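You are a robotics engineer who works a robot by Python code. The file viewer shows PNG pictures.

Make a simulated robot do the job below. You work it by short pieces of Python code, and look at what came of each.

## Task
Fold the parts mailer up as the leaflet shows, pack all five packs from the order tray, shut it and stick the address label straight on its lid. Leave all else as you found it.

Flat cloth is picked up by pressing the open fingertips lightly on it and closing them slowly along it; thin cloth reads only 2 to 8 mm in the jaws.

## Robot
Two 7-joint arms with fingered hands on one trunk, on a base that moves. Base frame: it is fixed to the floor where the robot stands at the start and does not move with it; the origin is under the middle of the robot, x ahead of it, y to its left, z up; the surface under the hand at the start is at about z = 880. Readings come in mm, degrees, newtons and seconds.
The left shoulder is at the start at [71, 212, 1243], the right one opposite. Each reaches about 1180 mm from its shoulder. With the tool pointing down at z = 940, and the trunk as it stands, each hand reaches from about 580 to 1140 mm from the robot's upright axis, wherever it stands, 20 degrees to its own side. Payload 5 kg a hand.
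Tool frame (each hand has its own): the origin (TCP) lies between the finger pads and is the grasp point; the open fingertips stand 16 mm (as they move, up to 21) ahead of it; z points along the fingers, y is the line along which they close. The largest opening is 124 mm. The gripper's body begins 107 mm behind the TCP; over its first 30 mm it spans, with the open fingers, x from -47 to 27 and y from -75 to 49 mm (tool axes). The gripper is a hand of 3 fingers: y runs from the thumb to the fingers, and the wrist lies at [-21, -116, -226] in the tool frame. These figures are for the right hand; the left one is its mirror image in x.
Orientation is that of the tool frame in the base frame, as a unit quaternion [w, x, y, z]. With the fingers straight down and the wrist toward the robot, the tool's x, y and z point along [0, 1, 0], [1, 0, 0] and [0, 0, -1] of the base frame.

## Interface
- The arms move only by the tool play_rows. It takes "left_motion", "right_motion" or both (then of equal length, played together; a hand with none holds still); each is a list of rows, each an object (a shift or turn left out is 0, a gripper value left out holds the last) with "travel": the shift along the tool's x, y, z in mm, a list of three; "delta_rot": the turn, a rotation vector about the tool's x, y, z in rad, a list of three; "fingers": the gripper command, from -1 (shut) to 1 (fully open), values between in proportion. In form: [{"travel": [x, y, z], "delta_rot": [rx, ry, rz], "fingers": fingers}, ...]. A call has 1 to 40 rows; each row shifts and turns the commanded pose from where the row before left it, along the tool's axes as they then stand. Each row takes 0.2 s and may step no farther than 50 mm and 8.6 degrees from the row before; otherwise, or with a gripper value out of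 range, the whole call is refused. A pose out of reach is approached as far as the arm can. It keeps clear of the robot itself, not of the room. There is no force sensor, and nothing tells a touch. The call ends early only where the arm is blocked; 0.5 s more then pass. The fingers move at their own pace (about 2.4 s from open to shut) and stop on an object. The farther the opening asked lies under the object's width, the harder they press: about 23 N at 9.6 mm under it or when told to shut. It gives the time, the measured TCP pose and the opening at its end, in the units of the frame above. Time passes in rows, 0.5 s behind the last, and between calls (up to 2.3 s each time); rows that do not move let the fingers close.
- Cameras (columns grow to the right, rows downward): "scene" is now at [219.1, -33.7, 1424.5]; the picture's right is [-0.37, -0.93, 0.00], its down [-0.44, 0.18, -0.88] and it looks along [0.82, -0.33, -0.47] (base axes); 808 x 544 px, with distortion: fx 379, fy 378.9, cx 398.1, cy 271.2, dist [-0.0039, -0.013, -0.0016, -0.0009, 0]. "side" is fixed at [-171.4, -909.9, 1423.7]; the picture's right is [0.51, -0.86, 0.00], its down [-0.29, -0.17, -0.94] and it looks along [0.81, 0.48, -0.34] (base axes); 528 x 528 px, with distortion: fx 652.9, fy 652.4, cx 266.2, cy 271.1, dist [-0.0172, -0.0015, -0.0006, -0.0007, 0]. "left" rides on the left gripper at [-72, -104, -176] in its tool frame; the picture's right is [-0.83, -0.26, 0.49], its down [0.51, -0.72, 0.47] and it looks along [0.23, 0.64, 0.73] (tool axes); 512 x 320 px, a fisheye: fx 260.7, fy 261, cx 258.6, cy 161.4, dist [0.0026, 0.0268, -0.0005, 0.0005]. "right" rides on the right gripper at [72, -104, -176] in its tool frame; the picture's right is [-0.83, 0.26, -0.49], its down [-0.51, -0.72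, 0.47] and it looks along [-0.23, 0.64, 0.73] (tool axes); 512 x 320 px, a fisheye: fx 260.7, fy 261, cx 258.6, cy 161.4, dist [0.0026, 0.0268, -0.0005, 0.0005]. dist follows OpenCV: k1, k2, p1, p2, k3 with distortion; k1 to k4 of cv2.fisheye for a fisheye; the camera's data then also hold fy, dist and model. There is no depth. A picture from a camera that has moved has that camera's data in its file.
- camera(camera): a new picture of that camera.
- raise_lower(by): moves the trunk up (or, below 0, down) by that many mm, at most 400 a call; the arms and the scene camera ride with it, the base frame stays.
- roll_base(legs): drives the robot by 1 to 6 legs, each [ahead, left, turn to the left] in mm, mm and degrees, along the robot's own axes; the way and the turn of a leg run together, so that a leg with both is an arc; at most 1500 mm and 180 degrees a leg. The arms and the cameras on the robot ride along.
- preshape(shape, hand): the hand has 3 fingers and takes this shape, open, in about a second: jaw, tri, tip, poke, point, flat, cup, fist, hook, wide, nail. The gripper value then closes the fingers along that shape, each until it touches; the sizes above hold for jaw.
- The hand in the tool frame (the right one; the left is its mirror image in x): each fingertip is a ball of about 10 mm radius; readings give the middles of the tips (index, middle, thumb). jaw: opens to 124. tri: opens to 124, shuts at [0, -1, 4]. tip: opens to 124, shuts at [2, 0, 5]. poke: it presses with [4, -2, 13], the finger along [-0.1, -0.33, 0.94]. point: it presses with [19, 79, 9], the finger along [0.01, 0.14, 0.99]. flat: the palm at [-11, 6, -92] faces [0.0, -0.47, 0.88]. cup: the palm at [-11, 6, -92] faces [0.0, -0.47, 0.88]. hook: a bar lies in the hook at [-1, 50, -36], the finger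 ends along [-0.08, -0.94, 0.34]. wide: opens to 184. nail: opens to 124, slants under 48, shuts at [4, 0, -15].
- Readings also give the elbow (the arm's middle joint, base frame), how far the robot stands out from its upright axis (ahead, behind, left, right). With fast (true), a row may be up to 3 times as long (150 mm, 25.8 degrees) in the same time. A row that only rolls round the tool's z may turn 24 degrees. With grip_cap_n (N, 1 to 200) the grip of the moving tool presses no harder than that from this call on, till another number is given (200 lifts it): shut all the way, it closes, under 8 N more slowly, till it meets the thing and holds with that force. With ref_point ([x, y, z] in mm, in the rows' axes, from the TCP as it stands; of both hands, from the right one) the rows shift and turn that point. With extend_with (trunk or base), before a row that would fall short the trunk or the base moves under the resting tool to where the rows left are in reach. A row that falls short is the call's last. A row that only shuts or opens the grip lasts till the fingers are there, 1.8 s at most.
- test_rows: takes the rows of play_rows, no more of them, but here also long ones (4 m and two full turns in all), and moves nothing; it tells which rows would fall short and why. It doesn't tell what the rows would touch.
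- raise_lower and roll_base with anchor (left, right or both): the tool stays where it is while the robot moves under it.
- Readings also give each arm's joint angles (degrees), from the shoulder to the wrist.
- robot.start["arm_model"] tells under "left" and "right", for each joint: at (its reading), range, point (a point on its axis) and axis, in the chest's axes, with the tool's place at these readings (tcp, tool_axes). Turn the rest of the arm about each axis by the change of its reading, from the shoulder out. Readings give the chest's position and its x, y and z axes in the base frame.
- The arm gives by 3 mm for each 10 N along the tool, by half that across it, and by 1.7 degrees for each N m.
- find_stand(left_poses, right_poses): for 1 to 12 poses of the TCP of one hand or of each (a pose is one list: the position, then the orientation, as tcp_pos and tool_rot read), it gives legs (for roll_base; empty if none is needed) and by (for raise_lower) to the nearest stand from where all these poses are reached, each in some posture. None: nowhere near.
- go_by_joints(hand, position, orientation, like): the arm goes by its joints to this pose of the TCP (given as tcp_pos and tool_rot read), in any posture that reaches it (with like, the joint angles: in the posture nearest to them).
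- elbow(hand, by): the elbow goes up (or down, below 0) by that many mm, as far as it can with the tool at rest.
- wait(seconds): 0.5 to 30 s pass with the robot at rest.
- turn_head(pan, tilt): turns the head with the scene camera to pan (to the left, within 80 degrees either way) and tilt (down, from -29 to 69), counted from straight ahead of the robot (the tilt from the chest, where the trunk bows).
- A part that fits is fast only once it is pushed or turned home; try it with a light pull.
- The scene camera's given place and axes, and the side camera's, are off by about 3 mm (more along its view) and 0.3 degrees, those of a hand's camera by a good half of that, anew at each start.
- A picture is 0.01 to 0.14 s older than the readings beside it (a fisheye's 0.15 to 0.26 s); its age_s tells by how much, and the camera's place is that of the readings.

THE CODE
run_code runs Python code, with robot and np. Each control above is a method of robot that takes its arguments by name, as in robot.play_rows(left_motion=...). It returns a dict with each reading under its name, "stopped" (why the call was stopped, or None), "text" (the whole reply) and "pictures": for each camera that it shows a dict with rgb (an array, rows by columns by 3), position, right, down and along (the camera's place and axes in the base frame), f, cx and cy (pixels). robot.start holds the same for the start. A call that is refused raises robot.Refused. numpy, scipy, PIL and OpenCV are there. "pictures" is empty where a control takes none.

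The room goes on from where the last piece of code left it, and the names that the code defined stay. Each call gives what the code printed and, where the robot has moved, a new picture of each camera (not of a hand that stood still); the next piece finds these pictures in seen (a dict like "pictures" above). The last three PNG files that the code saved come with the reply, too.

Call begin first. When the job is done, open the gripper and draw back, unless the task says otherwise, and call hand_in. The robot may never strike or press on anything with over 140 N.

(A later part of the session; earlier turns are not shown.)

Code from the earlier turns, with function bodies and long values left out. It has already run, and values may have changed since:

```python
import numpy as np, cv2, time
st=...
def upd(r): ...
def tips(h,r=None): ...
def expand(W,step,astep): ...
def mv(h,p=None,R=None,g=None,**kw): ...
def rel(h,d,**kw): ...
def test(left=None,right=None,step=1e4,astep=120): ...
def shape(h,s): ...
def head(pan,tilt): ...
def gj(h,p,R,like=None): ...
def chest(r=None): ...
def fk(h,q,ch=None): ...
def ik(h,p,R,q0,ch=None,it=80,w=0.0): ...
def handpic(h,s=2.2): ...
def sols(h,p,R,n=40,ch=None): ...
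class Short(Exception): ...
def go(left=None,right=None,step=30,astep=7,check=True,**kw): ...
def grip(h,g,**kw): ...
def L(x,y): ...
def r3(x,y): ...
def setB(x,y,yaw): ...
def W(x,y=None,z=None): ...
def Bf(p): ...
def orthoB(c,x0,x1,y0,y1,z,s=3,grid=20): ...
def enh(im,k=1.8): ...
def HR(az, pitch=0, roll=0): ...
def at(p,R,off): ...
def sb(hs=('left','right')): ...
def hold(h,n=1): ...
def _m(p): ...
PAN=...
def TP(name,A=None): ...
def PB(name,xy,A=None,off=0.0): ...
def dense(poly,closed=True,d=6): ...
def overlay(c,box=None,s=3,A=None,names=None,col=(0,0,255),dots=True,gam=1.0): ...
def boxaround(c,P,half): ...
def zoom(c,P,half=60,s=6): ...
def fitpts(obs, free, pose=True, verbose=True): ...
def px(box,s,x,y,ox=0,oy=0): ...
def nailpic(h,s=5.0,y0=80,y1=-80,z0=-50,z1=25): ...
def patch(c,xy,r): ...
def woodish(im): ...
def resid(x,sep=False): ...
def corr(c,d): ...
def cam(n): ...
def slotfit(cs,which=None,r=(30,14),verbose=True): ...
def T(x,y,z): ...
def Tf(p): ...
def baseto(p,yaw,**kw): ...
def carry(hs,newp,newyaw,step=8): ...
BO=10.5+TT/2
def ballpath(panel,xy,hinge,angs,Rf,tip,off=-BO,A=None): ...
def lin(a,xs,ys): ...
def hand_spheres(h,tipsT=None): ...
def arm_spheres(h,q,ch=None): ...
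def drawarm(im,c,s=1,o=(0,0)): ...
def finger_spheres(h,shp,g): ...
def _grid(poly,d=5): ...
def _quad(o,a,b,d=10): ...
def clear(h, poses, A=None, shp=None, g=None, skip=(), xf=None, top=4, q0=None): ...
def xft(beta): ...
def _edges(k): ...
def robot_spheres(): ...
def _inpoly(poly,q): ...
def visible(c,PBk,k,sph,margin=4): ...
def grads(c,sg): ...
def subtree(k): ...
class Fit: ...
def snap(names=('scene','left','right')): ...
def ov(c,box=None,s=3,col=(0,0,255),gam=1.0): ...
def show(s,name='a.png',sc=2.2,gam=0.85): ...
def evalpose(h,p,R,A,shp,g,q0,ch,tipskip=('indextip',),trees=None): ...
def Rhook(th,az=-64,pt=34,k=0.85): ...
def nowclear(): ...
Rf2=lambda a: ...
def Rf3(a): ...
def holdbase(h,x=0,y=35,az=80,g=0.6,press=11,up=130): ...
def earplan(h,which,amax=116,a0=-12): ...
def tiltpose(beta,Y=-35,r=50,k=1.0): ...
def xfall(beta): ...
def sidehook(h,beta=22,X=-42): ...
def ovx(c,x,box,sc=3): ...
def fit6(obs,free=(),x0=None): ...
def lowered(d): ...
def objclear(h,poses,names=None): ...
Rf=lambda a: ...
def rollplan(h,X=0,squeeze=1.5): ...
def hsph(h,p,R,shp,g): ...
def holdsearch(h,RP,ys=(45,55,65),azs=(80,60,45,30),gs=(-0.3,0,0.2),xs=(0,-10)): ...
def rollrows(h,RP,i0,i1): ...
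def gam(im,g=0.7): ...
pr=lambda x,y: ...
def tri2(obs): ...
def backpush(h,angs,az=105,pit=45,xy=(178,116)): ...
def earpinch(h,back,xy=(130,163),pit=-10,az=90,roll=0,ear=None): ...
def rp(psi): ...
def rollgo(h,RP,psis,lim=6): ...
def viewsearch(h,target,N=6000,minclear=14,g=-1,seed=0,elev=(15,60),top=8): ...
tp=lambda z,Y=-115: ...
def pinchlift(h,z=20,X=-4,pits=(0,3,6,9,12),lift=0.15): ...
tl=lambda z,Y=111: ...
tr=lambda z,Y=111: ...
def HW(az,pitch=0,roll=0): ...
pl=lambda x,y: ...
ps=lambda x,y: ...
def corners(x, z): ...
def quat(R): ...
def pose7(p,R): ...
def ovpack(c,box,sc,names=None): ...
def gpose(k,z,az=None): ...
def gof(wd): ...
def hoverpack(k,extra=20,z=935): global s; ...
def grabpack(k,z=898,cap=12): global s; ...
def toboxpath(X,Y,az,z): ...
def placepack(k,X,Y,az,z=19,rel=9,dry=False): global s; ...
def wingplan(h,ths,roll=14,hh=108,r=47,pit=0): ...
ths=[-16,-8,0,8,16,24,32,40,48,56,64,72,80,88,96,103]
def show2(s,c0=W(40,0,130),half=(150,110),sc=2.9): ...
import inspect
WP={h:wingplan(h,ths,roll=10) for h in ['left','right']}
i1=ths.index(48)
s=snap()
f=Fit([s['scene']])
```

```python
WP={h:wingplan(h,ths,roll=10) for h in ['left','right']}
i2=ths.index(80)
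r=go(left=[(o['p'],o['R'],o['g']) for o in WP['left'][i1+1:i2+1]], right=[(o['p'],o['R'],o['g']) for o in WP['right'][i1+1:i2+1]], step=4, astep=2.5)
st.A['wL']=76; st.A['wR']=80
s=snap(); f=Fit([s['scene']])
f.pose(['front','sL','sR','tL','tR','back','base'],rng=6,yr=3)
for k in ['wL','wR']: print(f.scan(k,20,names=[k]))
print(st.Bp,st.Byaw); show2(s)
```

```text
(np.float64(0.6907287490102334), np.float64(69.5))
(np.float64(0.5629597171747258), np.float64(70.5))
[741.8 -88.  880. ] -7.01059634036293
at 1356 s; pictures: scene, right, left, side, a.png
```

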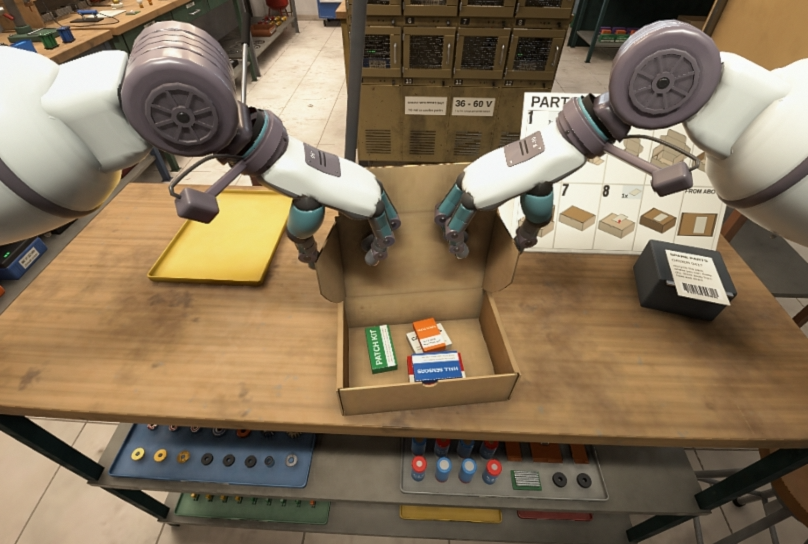

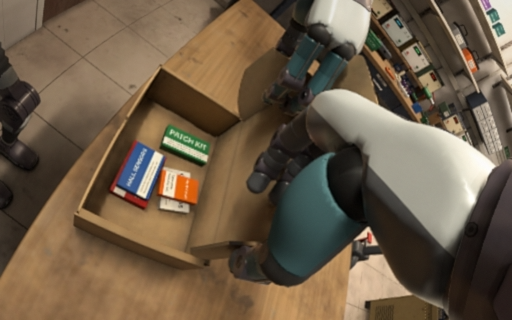

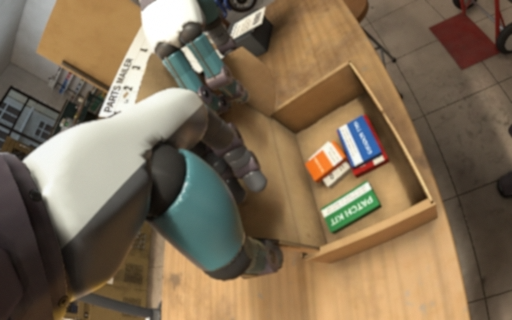

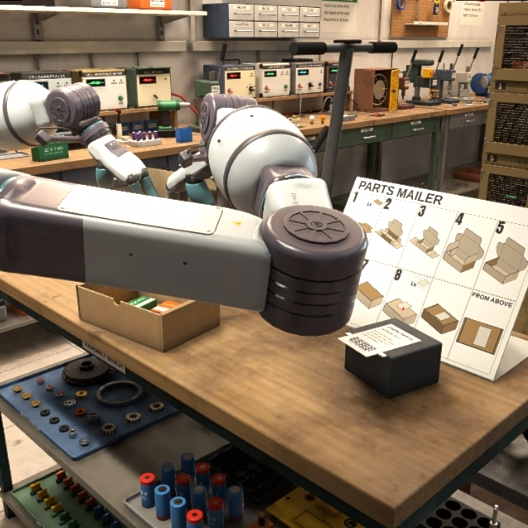

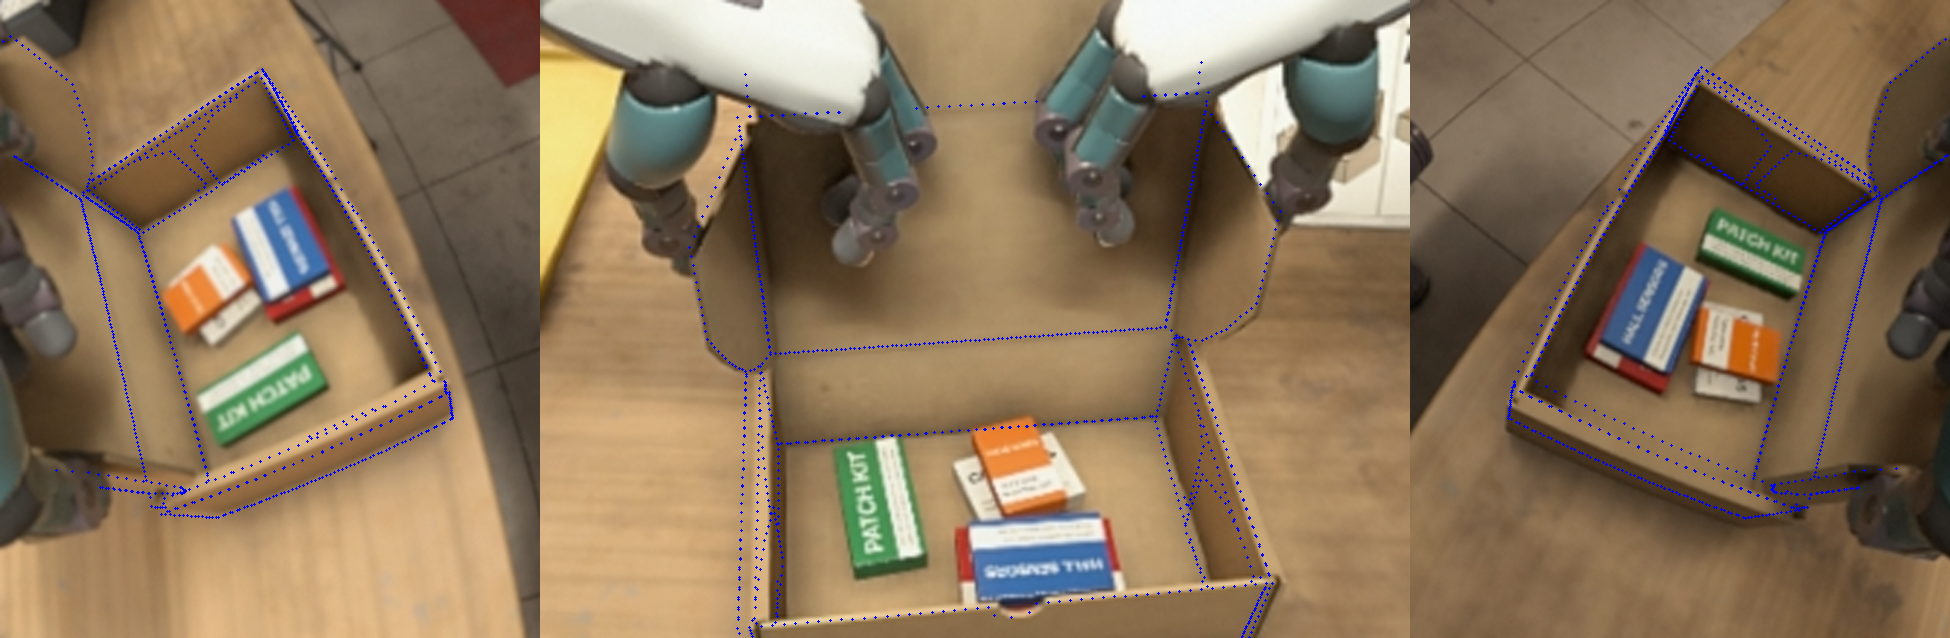

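```python
f=Fit(s.values())
f.pose(['front','sL','sR','tL','tR','back','base'],rng=10,yr=3)
for k in ['wL','wR']: print(f.scan(k,20,names=[k]))
f.refine(['wL','wR','lid','back'],pose=True)
print(st.A,st.Bp,st.Byaw); show2(s)
for h in ['left','right']: print(h, np.round([Bf(t) for t in tips(h)],1))
```

```text
(np.float64(0.7092913013390382), np.float64(63.0))
(np.float64(0.646176433189823), np.float64(79.0))
B [739.9 -93.7] -6.49 T [103.5  28. ] {'wL': (67.0, np.float64(0.69)), 'wR': (77.5, np.float64(0.63)), 'lid': (1.5, 0.0), 'back': (85.5, np.float64(0.67))} score 0.73
{'front': 88.5, 'back': 85.5, 'eFL': 96.5, 'eFR': 96.0, 'eBL': 93.5, 'eBR': 93.0, 'lid': 1.5, 'wL': 67.0, 'wR': 77.5, 'tuck': -2, 'sL': 88.5, 'tL': 89, 'iL': 90.0, 'sR': 90.5, 'tR': 89, 'iR': 90.0} [739.9 -93.7 880. ] -6.48559634036293
left [[ 56.   68.8 180.6]
 [ 78.1  71.8 185.1]
 [ 55.1 140.2 182.5]]
right [[  56.   -55.1  182.7]
 [  78.6  -59.5  187.4]
 [  52.  -128.2  185.6]]
at 1356 s; pictures: a.png
```

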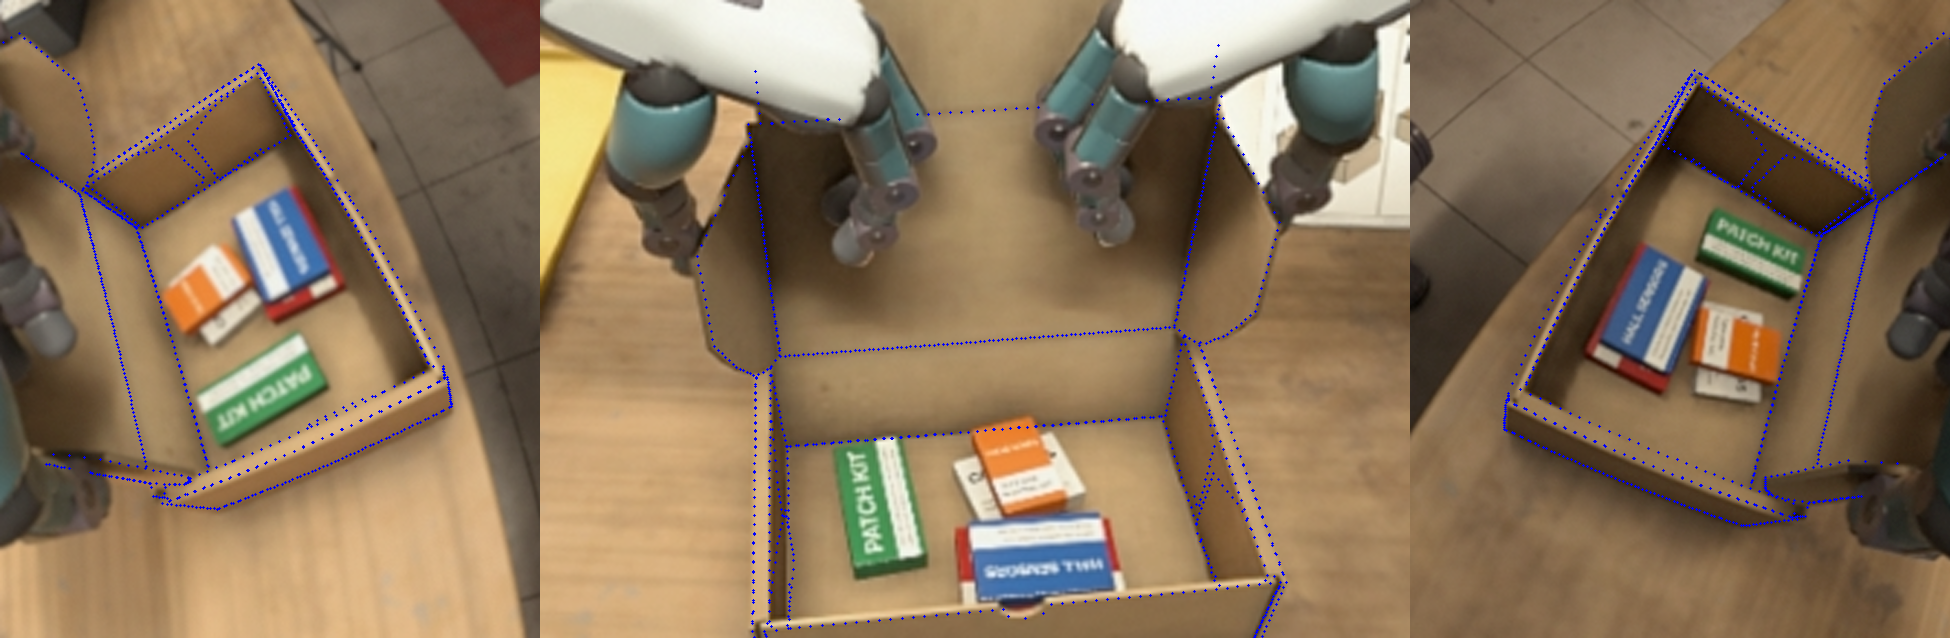

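```python
thL=[68,75,82,89,96,102]; thR=[80,84,88,93,98,102]
WL=wingplan('left',thL,roll=10,r=43); WR=wingplan('right',thR,roll=10,r=41)
for h,Wp in [('left',WL),('right',WR)]:
    print(h,np.round(Bf(st.cmd[h][0]),1),st.g[h])
    for o in Wp: print('  ',o['th'],np.round(Bf(o['p']),1),round(o['g'],2),round(o['az'],1))
r=go(left=[(o['p'],o['R'],o['g']) for o in WL], right=[(o['p'],o['R'],o['g']) for o in WR], step=3, astep=2.5)
st.A['wL']=98; st.A['wR']=100
s=snap(); f=Fit(s.values())
f.pose(['front','sL','sR','tL','tR','back','base'],rng=10,yr=3)
for k in ['wL','wR']: print(f.scan(k,20,names=[k]))
f.refine(['wL','wR','lid','back'],pose=True)
show2(s)
for h in ['left','right']: print(h, np.round([Bf(t) for t in tips(h)],1))
```

```text
left [ 59.6 101.4 188.6] -0.25268817204301086
   68 [ 55.   97.8 187.2] -0.09 85.5
   75 [ 52.8  96.1 187.3] -0.18 83.9
   82 [ 49.5  94.5 187.5] -0.28 84.8
   89 [ 46.4  92.6 187.6] -0.39 86.6
   96 [ 44.3  89.7 187.6] -0.47 88.2
   102 [ 42.8  87.1 187.7] -0.53 90.3
right [ 57.8 -90.4 188.6] -0.25268817204301086
   80 [ 51.3 -94.6 187.3] -0.25 86.2
   84 [ 49.5 -93.7 187.4] -0.31 87.1
   88 [ 47.8 -92.7 187.5] -0.37 88.2
   93 [ 46.1 -91.1 187.5] -0.44 89.6
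   98 [ 44.8 -89.1 187.5] -0.49 91.0
   102 [ 43.8 -87.5 187.6] -0.53 92.5
(np.float64(0.803452703529484), np.float64(109.5))
(np.float64(0.7811294097034599), np.float64(98.0))
B [732.2 -94.8] -6.01 T [96.4 25. ] {'wL': (108.5, np.float64(0.75)), 'wR': (100.5, np.float64(0.84)), 'lid': (2.0, 0.0), 'back': (85.5, np.float64(0.75))} score 0.76
left [[ 42.7  72.9 181.5]
 [ 64.7  69.8 184.9]
 [ 49.2 109.3 183.9]]
right [[  43.5  -60.1  181.8]
 [  66.7  -59.6  185.6]
 [  53.2 -112.9  183.8]]
at 1359 s; pictures: scene, right, left, side, a.png
```

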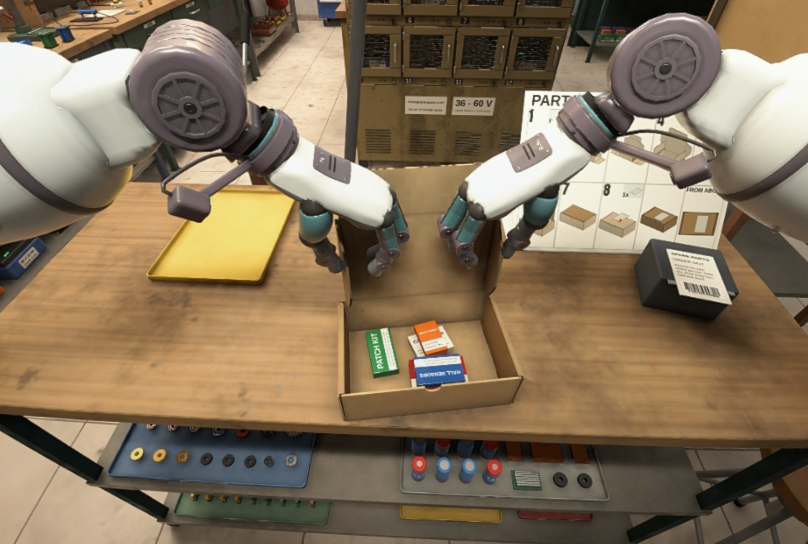

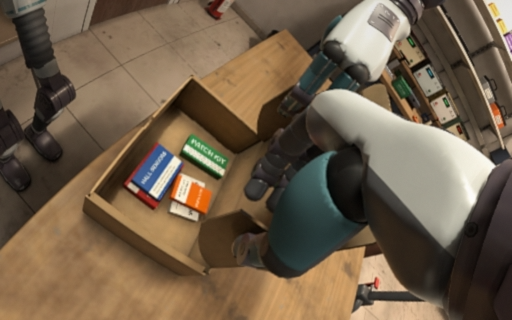

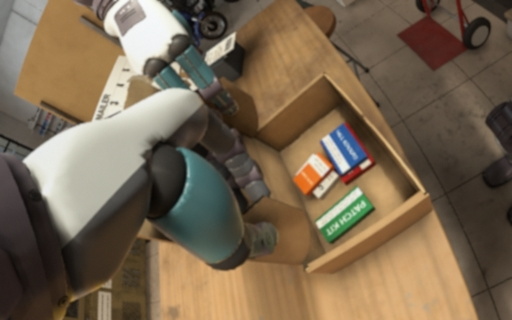

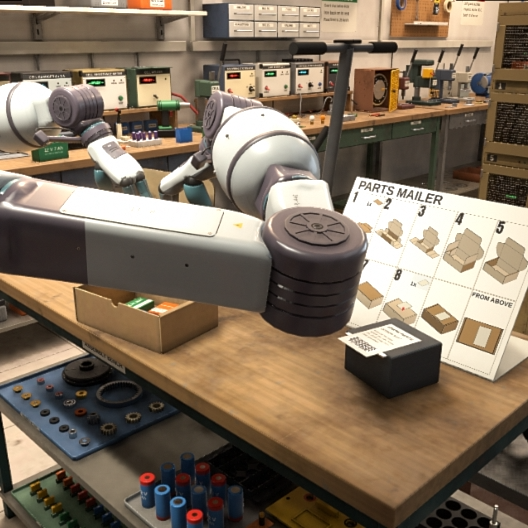

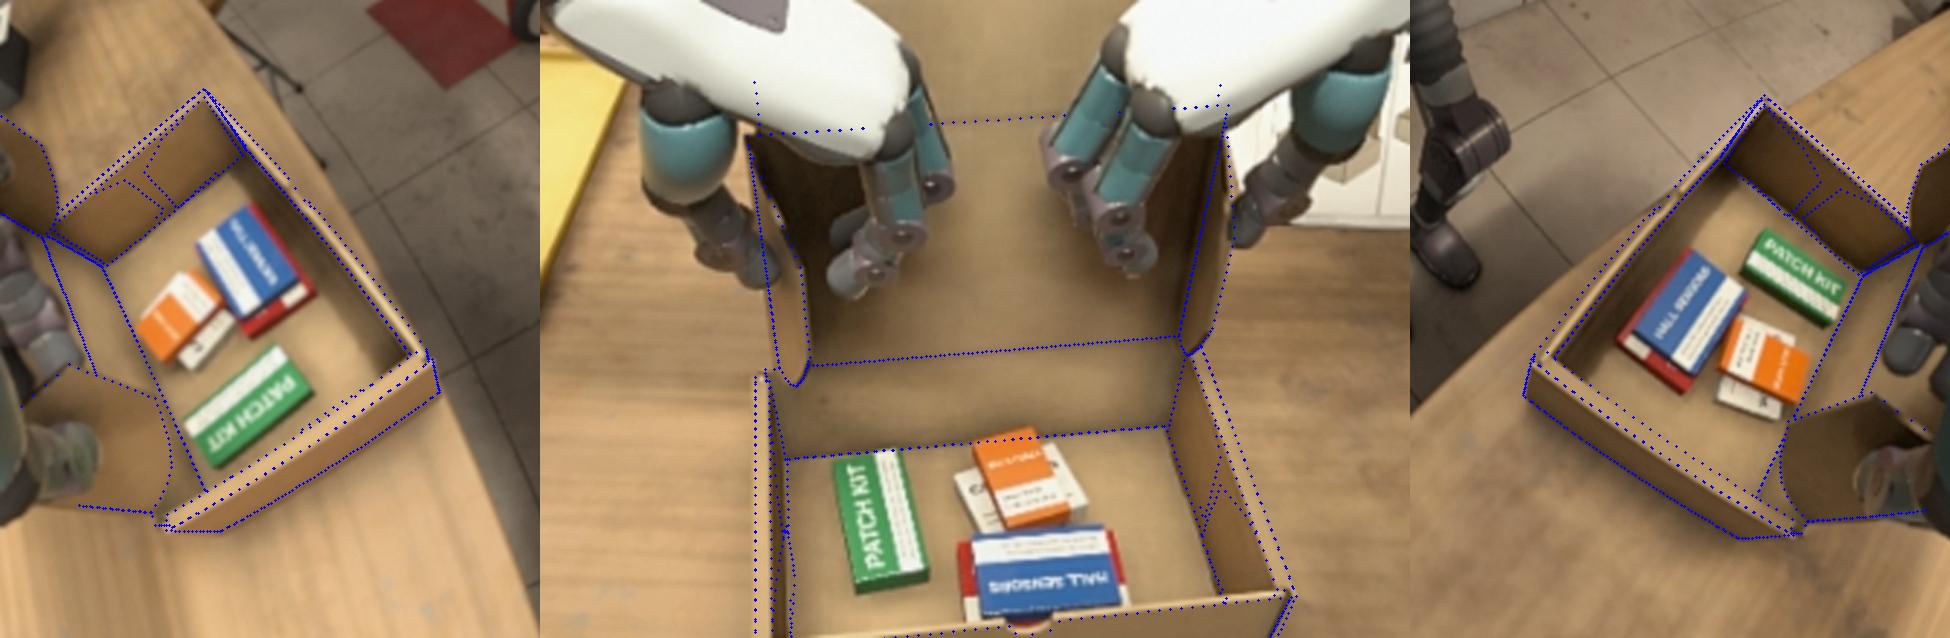

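```python
pR,RR_=st.cmd['right']
dY=W(0,1,0)-W(0,0,0)
r=go(right=[(pR+3.0*dY,RR_,st.g['right'])],step=2)
upd(robot.wait(seconds=12))
s=snap(); f=Fit(s.values())
f.refine(['wL','wR','lid','back'],pose=True)
show2(s)
```

```text
B [732.2 -92.8] -6.19 T [95.8 26.9] {'wL': (104.0, np.float64(0.83)), 'wR': (107.5, np.float64(0.87)), 'lid': (1.5, 0.0), 'back': (85.5, np.float64(0.75))} score 0.79
at 1373 s; pictures: scene, side, a.png
```

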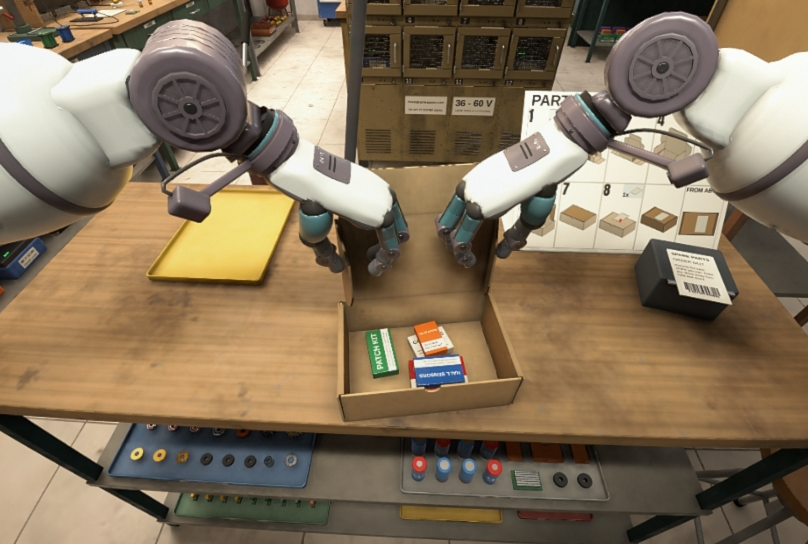

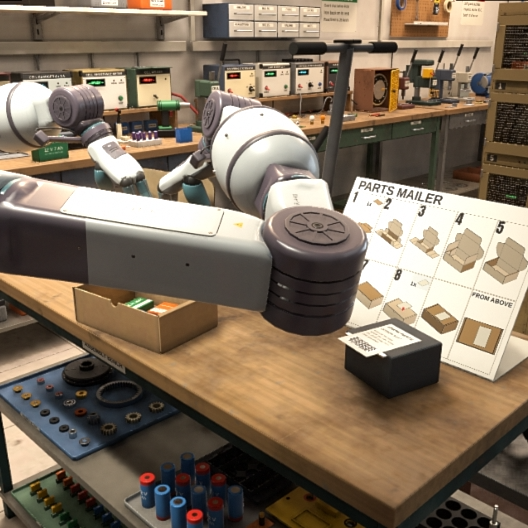

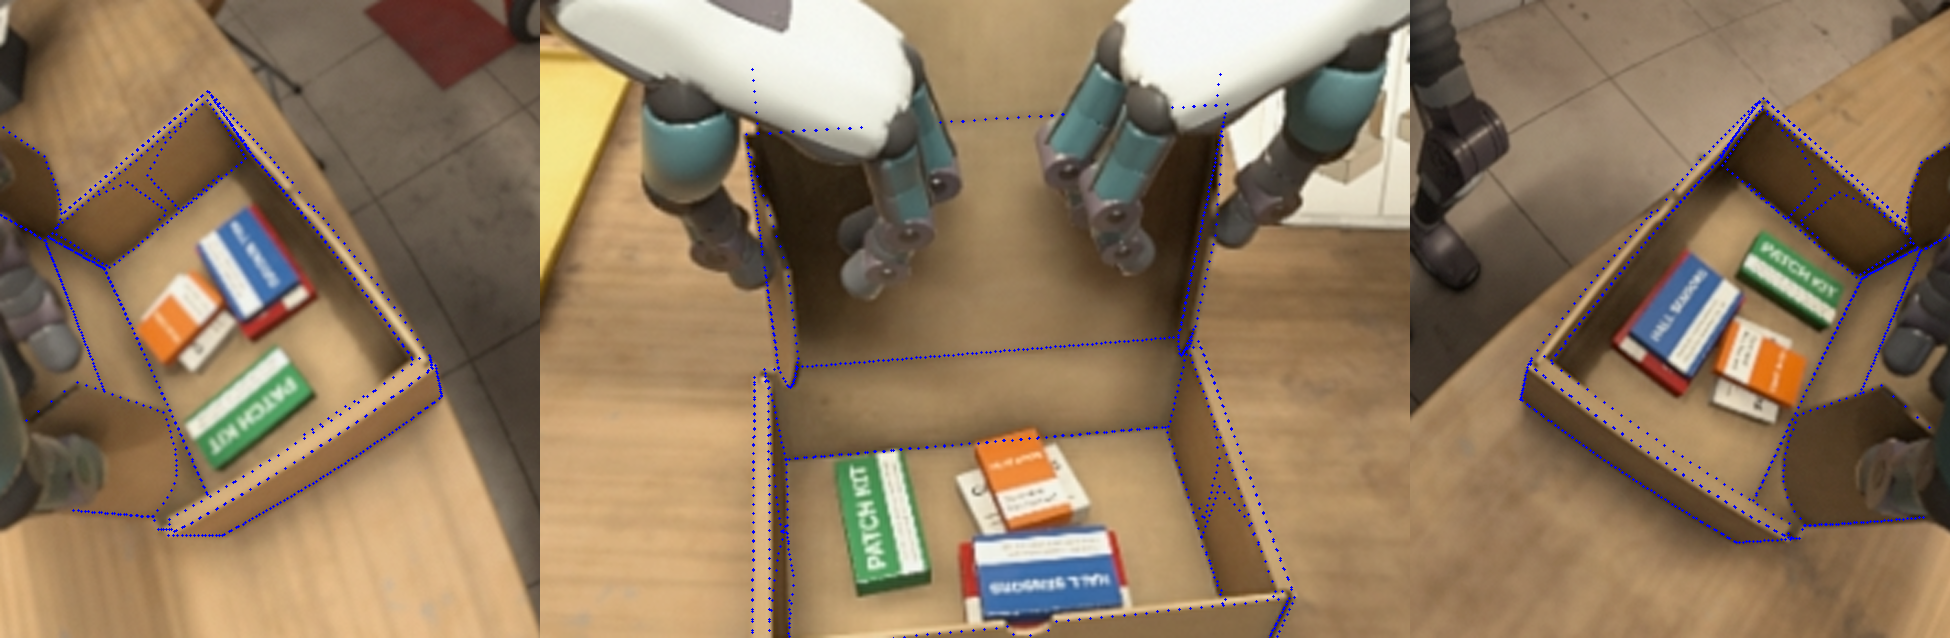

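```python
upd(robot.wait(seconds=10))
dY=W(0,1,0)-W(0,0,0); dX=W(1,0,0)-W(0,0,0)
seq={}
for h,sg in [('left',1),('right',-1)]:
    p,R=st.cmd[h]; g=st.g[h]
    # open by 36 mm while moving outward 14: thumb out 32, fingers in 4
    seq[h]=[(p+sg*dY*14*t, R, g+36/62*t) for t in np.linspace(0.125,1,8)]
r=go(left=seq['left'],right=seq['right'])
upd(robot.wait(seconds=2))
st.A['wL']=84; st.A['wR']=84
s=snap(); f=Fit(s.values())
f.pose(['front','sL','sR','tL','tR','back','base'],rng=6,yr=2)
for k in ['wL','wR']: print(f.scan(k,20,names=[k]))
f.refine(['wL','wR','lid','back'],pose=True)
show2(s)
for h in ['left','right']: print(h, np.round([Bf(t) for t in tips(h)],1))
```

```text
(np.float64(0.8131083577527413), np.float64(77.5))
(np.float64(0.5638096323130964), np.float64(80.5))
B [731.8 -93.7] -6.24 T [95.7 26. ] {'wL': (76.0, np.float64(0.83)), 'wR': (82.5, np.float64(0.67)), 'lid': (1.0, 0.0), 'back': (85.5, np.float64(0.7))} score 0.74
left [[ 42.9  58.7 177.8]
 [ 66.4  58.2 182.7]
 [ 51.5 144.6 182.6]]
right [[  41.3  -53.8  181.3]
 [  66.2  -52.6  186.5]
 [  53.7 -139.1  184.1]]
at 1387 s; pictures: scene, right, left, side, a.png
```

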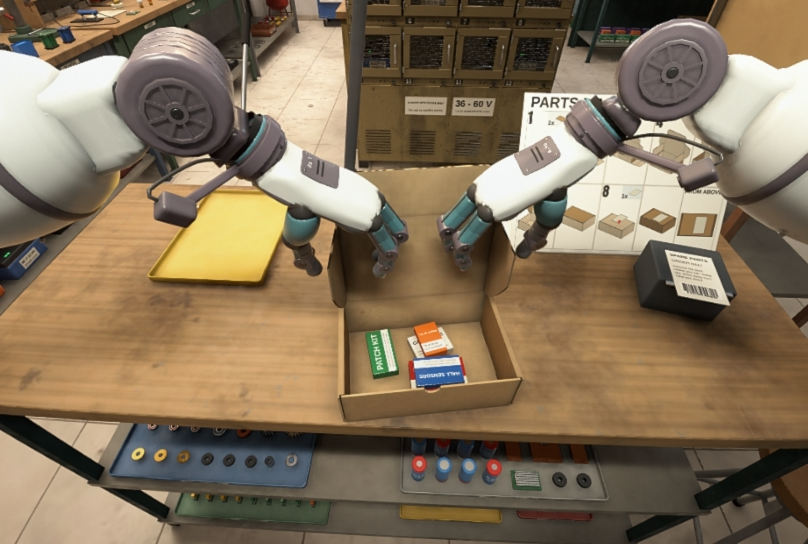

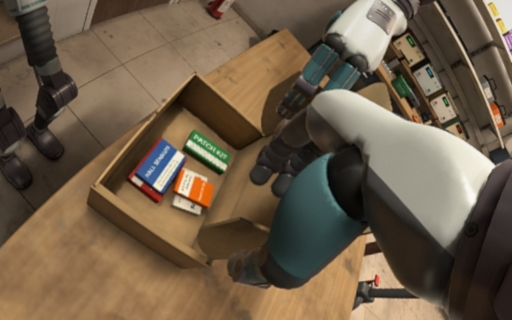

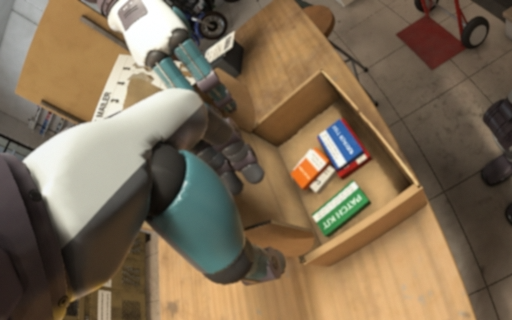

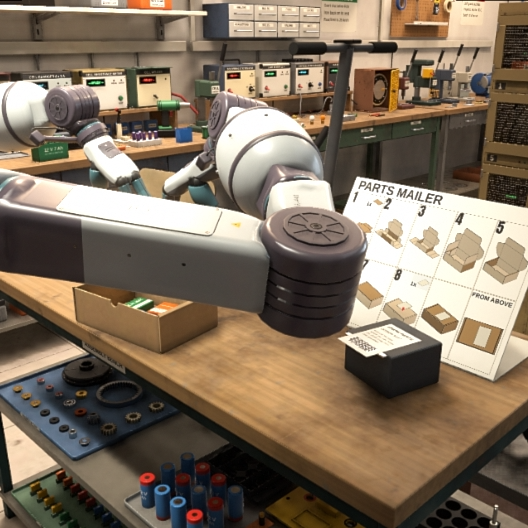

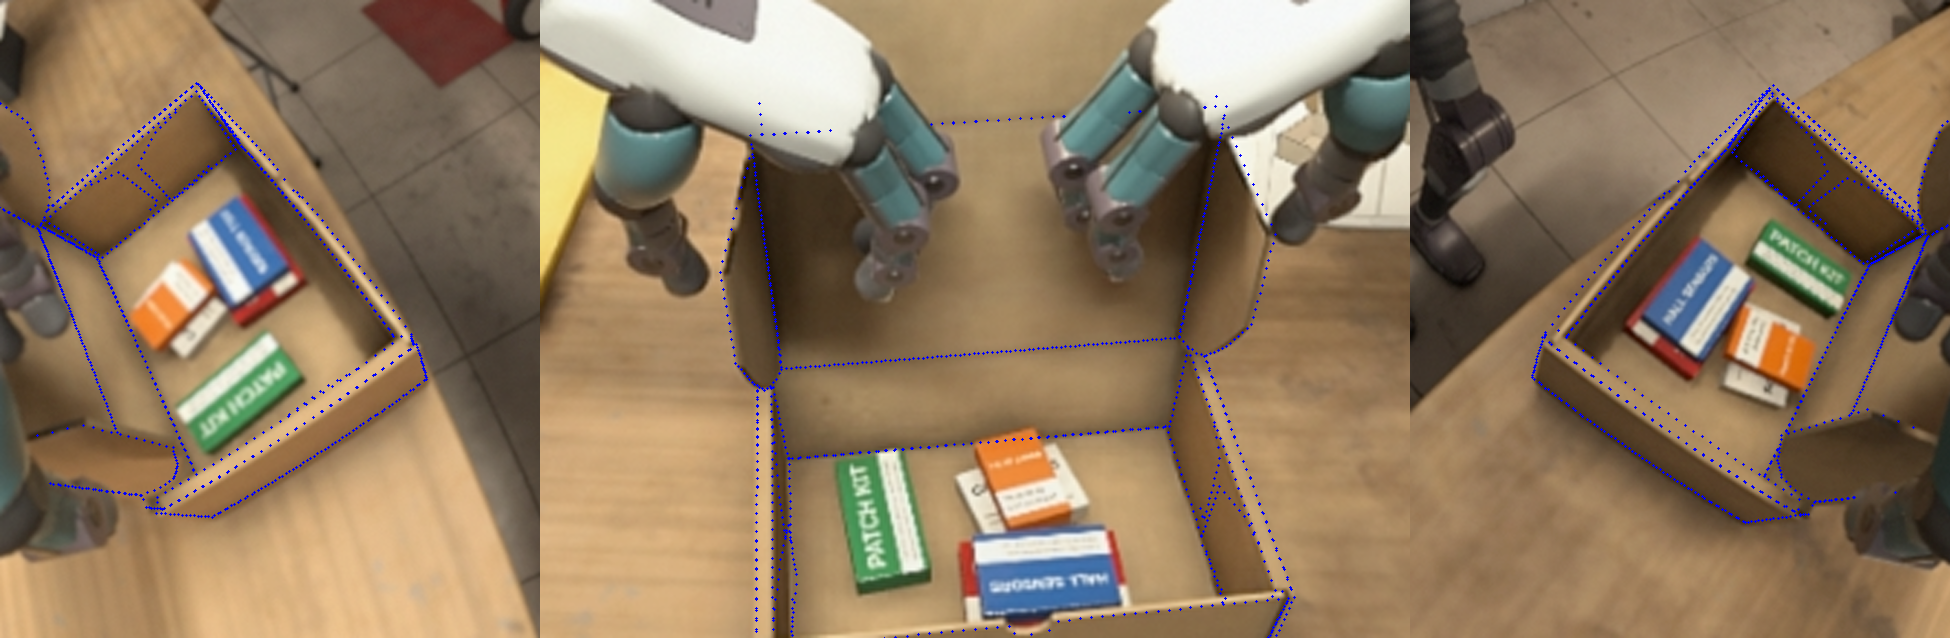

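```python
def wingpose(h,th,r=42,hh=108,d=52,az=90,roll=10):
    sg=1 if h=='left' else -1; k='w'+('L' if sg>0 else 'R')
    Tb=W(PB(k,(150+hh,sg*(109.5+r)),{k:th},-BO))
    R=HR(-sg*az,0,sg*roll); return at(Tb,R,[0,-d/2,3]),R,(d-21)/62-1
thS=[78,86,94,102,110,117]; dS=[82,76,70,64,58,54]
seq={h:[wingpose(h,th,d=d,az=91) for th,d in zip(thS,dS)] for h in ['left','right']}
for h in seq:
    print(h,np.round(Bf(st.cmd[h][0]),1),st.g[h])
    for p,R,g in seq[h]: print('  ',np.round(Bf(p),1),round(g,2))
    clear(h,[(seq[h][-1][0],seq[h][-1][1])],A={'wL':117,'wR':117},g=seq[h][-1][2])
```

```text
left [ 51.3 101.7 187.7] 0.048387096774193616
   [ 49.1  88.7 187.6] -0.02
   [ 46.7  86.2 187.8] -0.11
   [ 45.1  83.3 187.9] -0.21
   [ 44.3  80.3 187.9] -0.31
   [ 44.4  77.2 187.9] -0.4
   [ 45.2  73.9 187.9] -0.47
left clear: [('thumbtip/wL', 0, 0), ('thumb1/wL', 13, 0), ('middletip/lid', 16, 0), ('middle1/lid', 19, 0)]
right [ 51.5 -97.8 187.6] 0.048387096774193616
   [ 49.1 -88.7 187.6] -0.02
   [ 46.7 -86.2 187.8] -0.11
   [ 45.1 -83.3 187.9] -0.21
   [ 44.3 -80.3 187.9] -0.31
   [ 44.4 -77.2 187.9] -0.4
   [ 45.2 -73.9 187.9] -0.47
right clear: [('thumbtip/wR', 0, 0), ('thumb1/wR', 13, 0), ('middletip/lid', 16, 0), ('middle1/lid', 19, 0)]
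at 1387 s; pictures: none, as the robot has not moved
```

```python
r=go(left=seq['left'],right=seq['right'],step=2.5,astep=2.5)
st.A['wL']=115; st.A['wR']=115
s=snap(); f=Fit(s.values())
f.pose(['front','sL','sR','tL','tR','back','base'],rng=8,yr=2)
for k in ['wL','wR']: print(f.scan(k,20,names=[k]))
f.refine(['wL','wR','lid','back'],pose=True)
show2(s)
for h in ['left','right']: print(h, np.round([Bf(t) for t in tips(h)],1))
```

```text
(np.float64(0.3641370877718081), np.float64(104.0))
(np.float64(0.6503983198498432), np.float64(123.5))
B [729.1 -93.4] -6.94 T [93.  25.5] {'wL': (102.5, np.float64(0.69)), 'wR': (112.5, np.float64(0.83)), 'lid': (-1.0, 0.0), 'back': (83.5, np.float64(0.69))} score 0.73
left [[ 38.4  47.9 180. ]
 [ 60.4  47.8 183.9]
 [ 46.9 105.1 182.8]]
right [[ 41.4 -48.3 182.6]
 [ 63.4 -44.1 186.4]
 [ 49.5 -93.9 184.3]]
at 1391 s; pictures: scene, right, left, side, a.png
```

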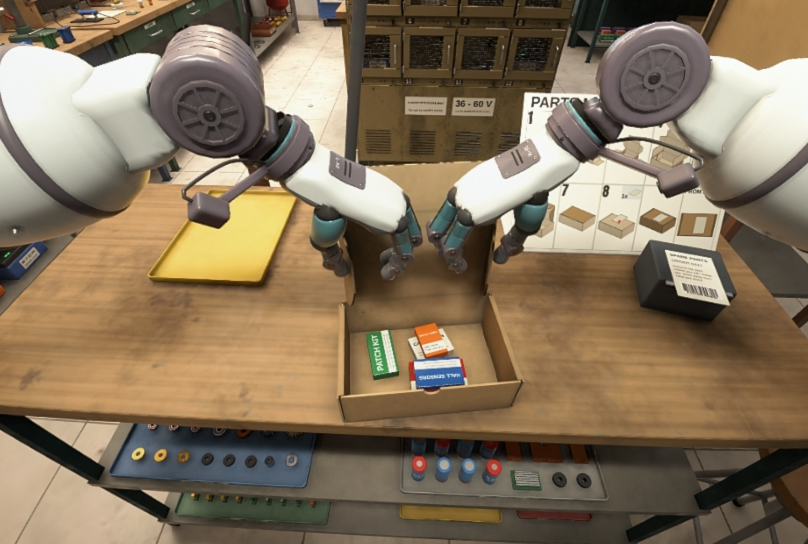

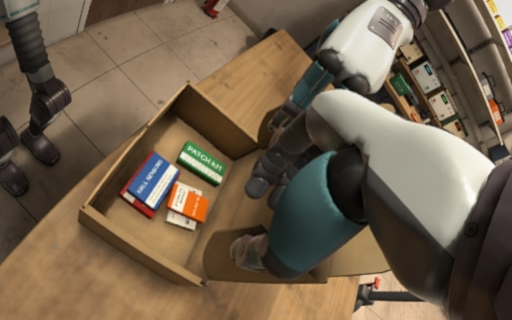

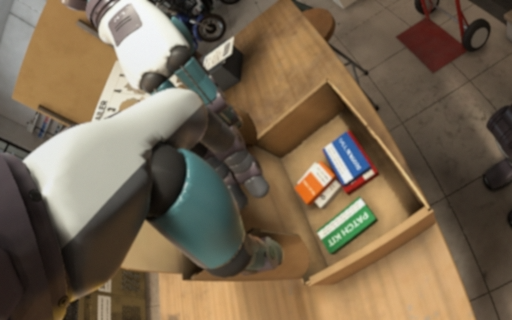

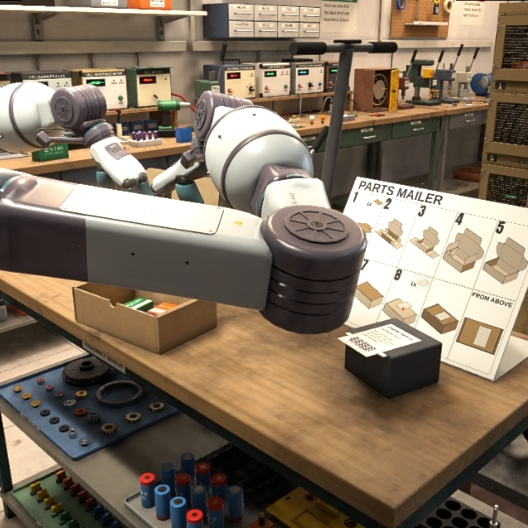

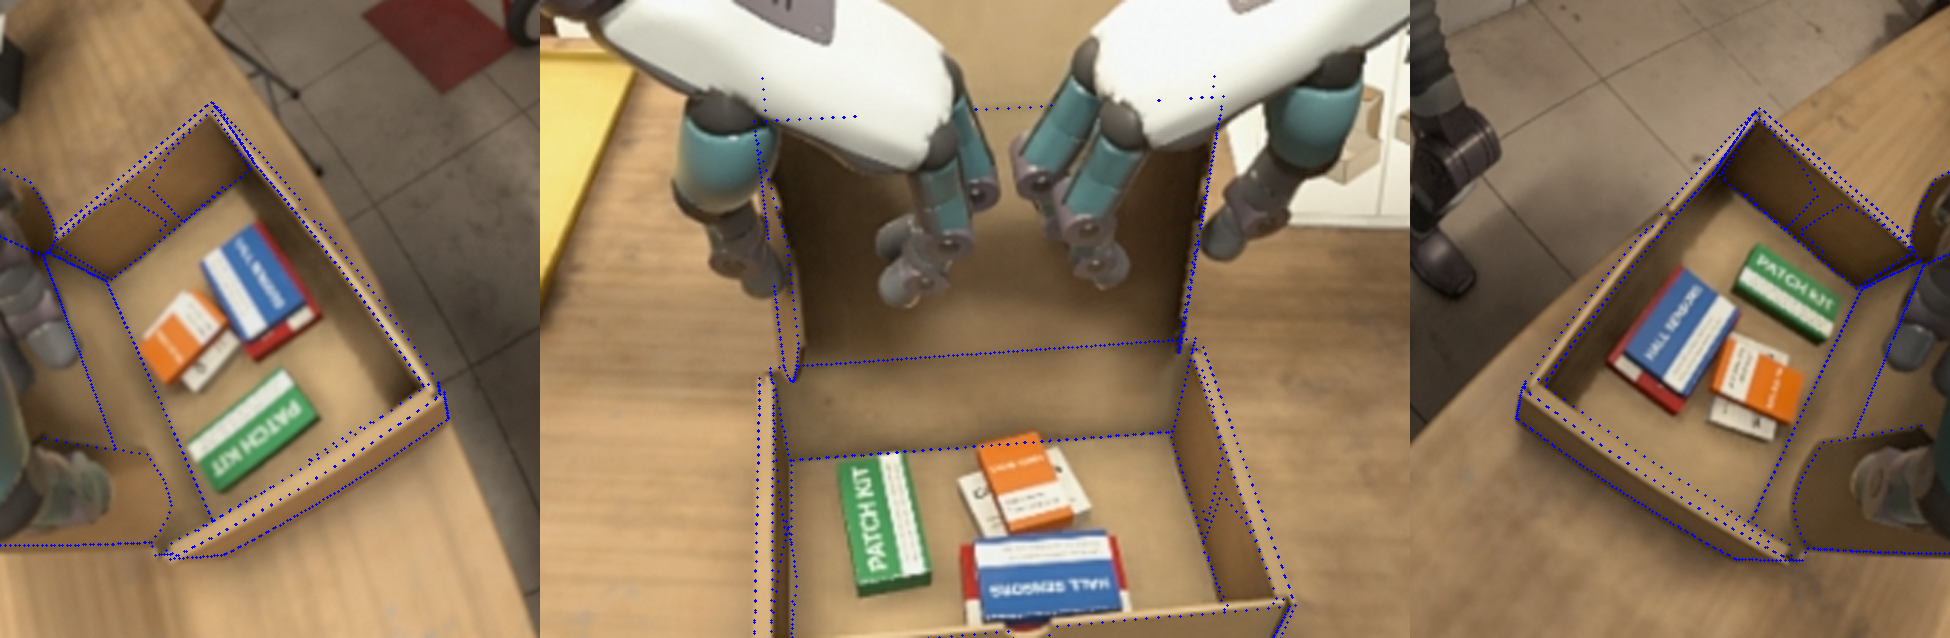

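```python
p,R=st.cmd['left']
r=go(left=[(p-2.5*dY,R,st.g['left']-5/62),(p-4.5*dY,R,st.g['left']-5/62)],step=2)
upd(robot.wait(seconds=8))
st.A['wL']=112; st.A['wR']=114
s=snap(); f=Fit(s.values())
f.pose(['front','sL','sR','tL','tR','back','base'],rng=6,yr=2)
f.refine(['wL','wR','lid','back'],pose=True)
show2(s)
for h in ['left','right']: print(h, np.round([Bf(t) for t in tips(h)],1))
```

```text
B [729.2 -93.3] -7.11 T [93.1 25.7] {'wL': (117.5, np.float64(0.61)), 'wR': (114.0, np.float64(0.8)), 'lid': (-1.5, 0.0), 'back': (83.5, np.float64(0.69))} score 0.74
left [[ 38.2  47.4 179.2]
 [ 60.2  45.  184.2]
 [ 46.9  95.2 182.6]]
right [[ 40.8 -44.5 180.1]
 [ 64.7 -43.7 185.4]
 [ 51.8 -97.2 182.7]]
at 1401 s; pictures: scene, left, side, a.png
```

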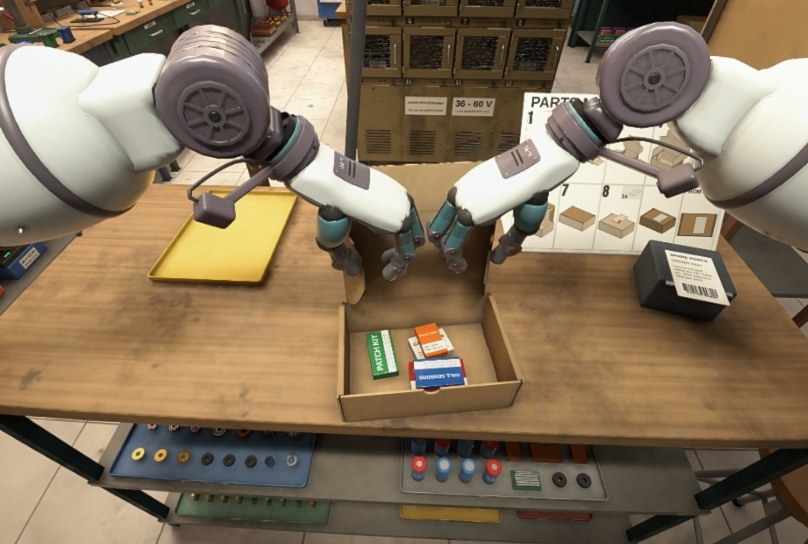

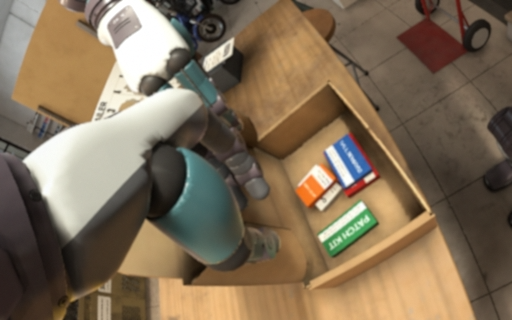

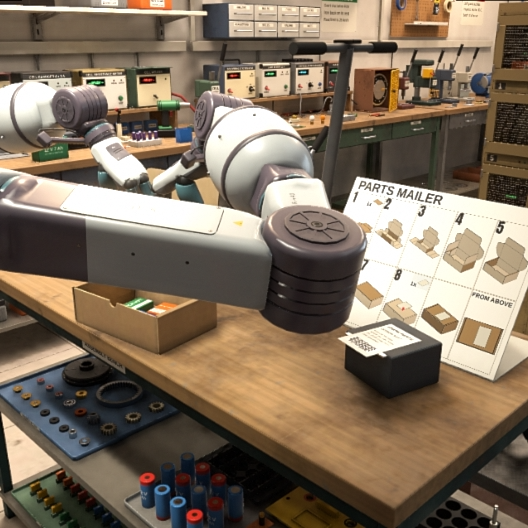

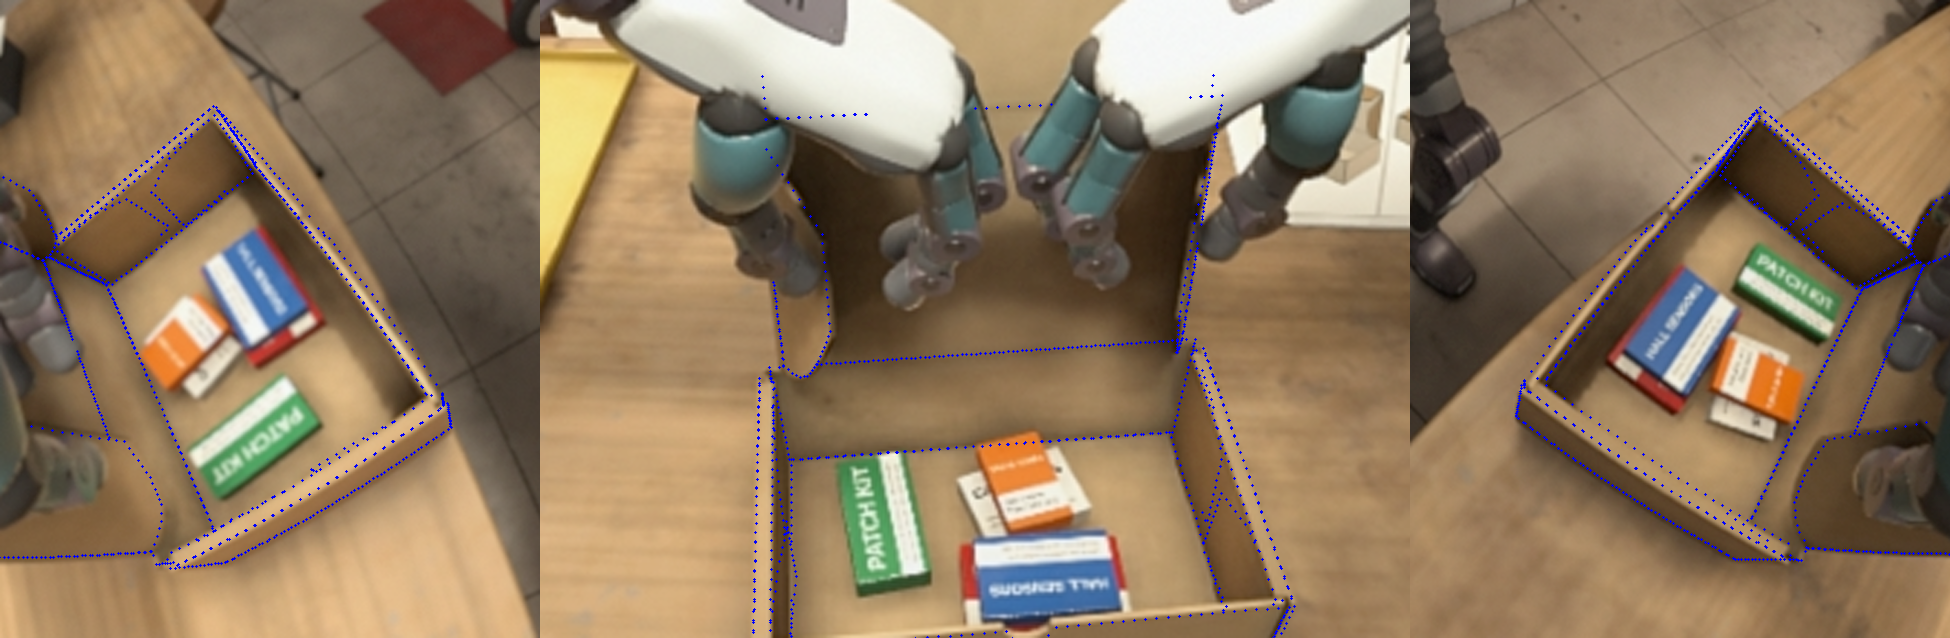

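```python
upd(robot.wait(seconds=7))
seq={}
for h,sg in [('left',1),('right',-1)]:
    p,R=st.cmd[h]; g=st.g[h]
    seq[h]=[(p+sg*dY*28*t+dX*2*t, R, g+(0-g)*t) for t in np.linspace(0.1,1,10)]
r=go(left=seq['left'],right=seq['right'])
upd(robot.wait(seconds=2))
st.A['wL']=88; st.A['wR']=88; st.A['back']=85; st.A['lid']=0
s=snap(); f=Fit(s.values())
f.pose(['front','sL','sR','tL','tR','back','base'],rng=6,yr=2)
for k in ['wL','wR']: print(f.scan(k,15,names=[k]))
f.refine(['wL','wR','lid','back','front'],pose=True)
show2(s)
for h in ['left','right']: print(h, np.round([Bf(t) for t in tips(h)],1))
```

```text
(np.float64(0.8694834248741063), np.float64(89.5))
(np.float64(0.7358645259159846), np.float64(86.5))
B [729.3 -92.7] -7.11 T [93.  26.3] {'wL': (89.0, np.float64(0.86)), 'wR': (86.5, np.float64(0.75)), 'lid': (-1.5, 0.0), 'back': (85.0, np.float64(0.7)), 'front': (89.5, np.float64(0.93))} score 0.78
left [[ 40.6  54.5 180.3]
 [ 64.5  55.7 185.1]
 [ 49.6 137.5 184. ]]
right [[  43.5  -61.1  181.5]
 [  67.2  -60.4  186.5]
 [  54.4 -142.7  183.7]]
at 1413 s; pictures: scene, right, left, side, a.png
```

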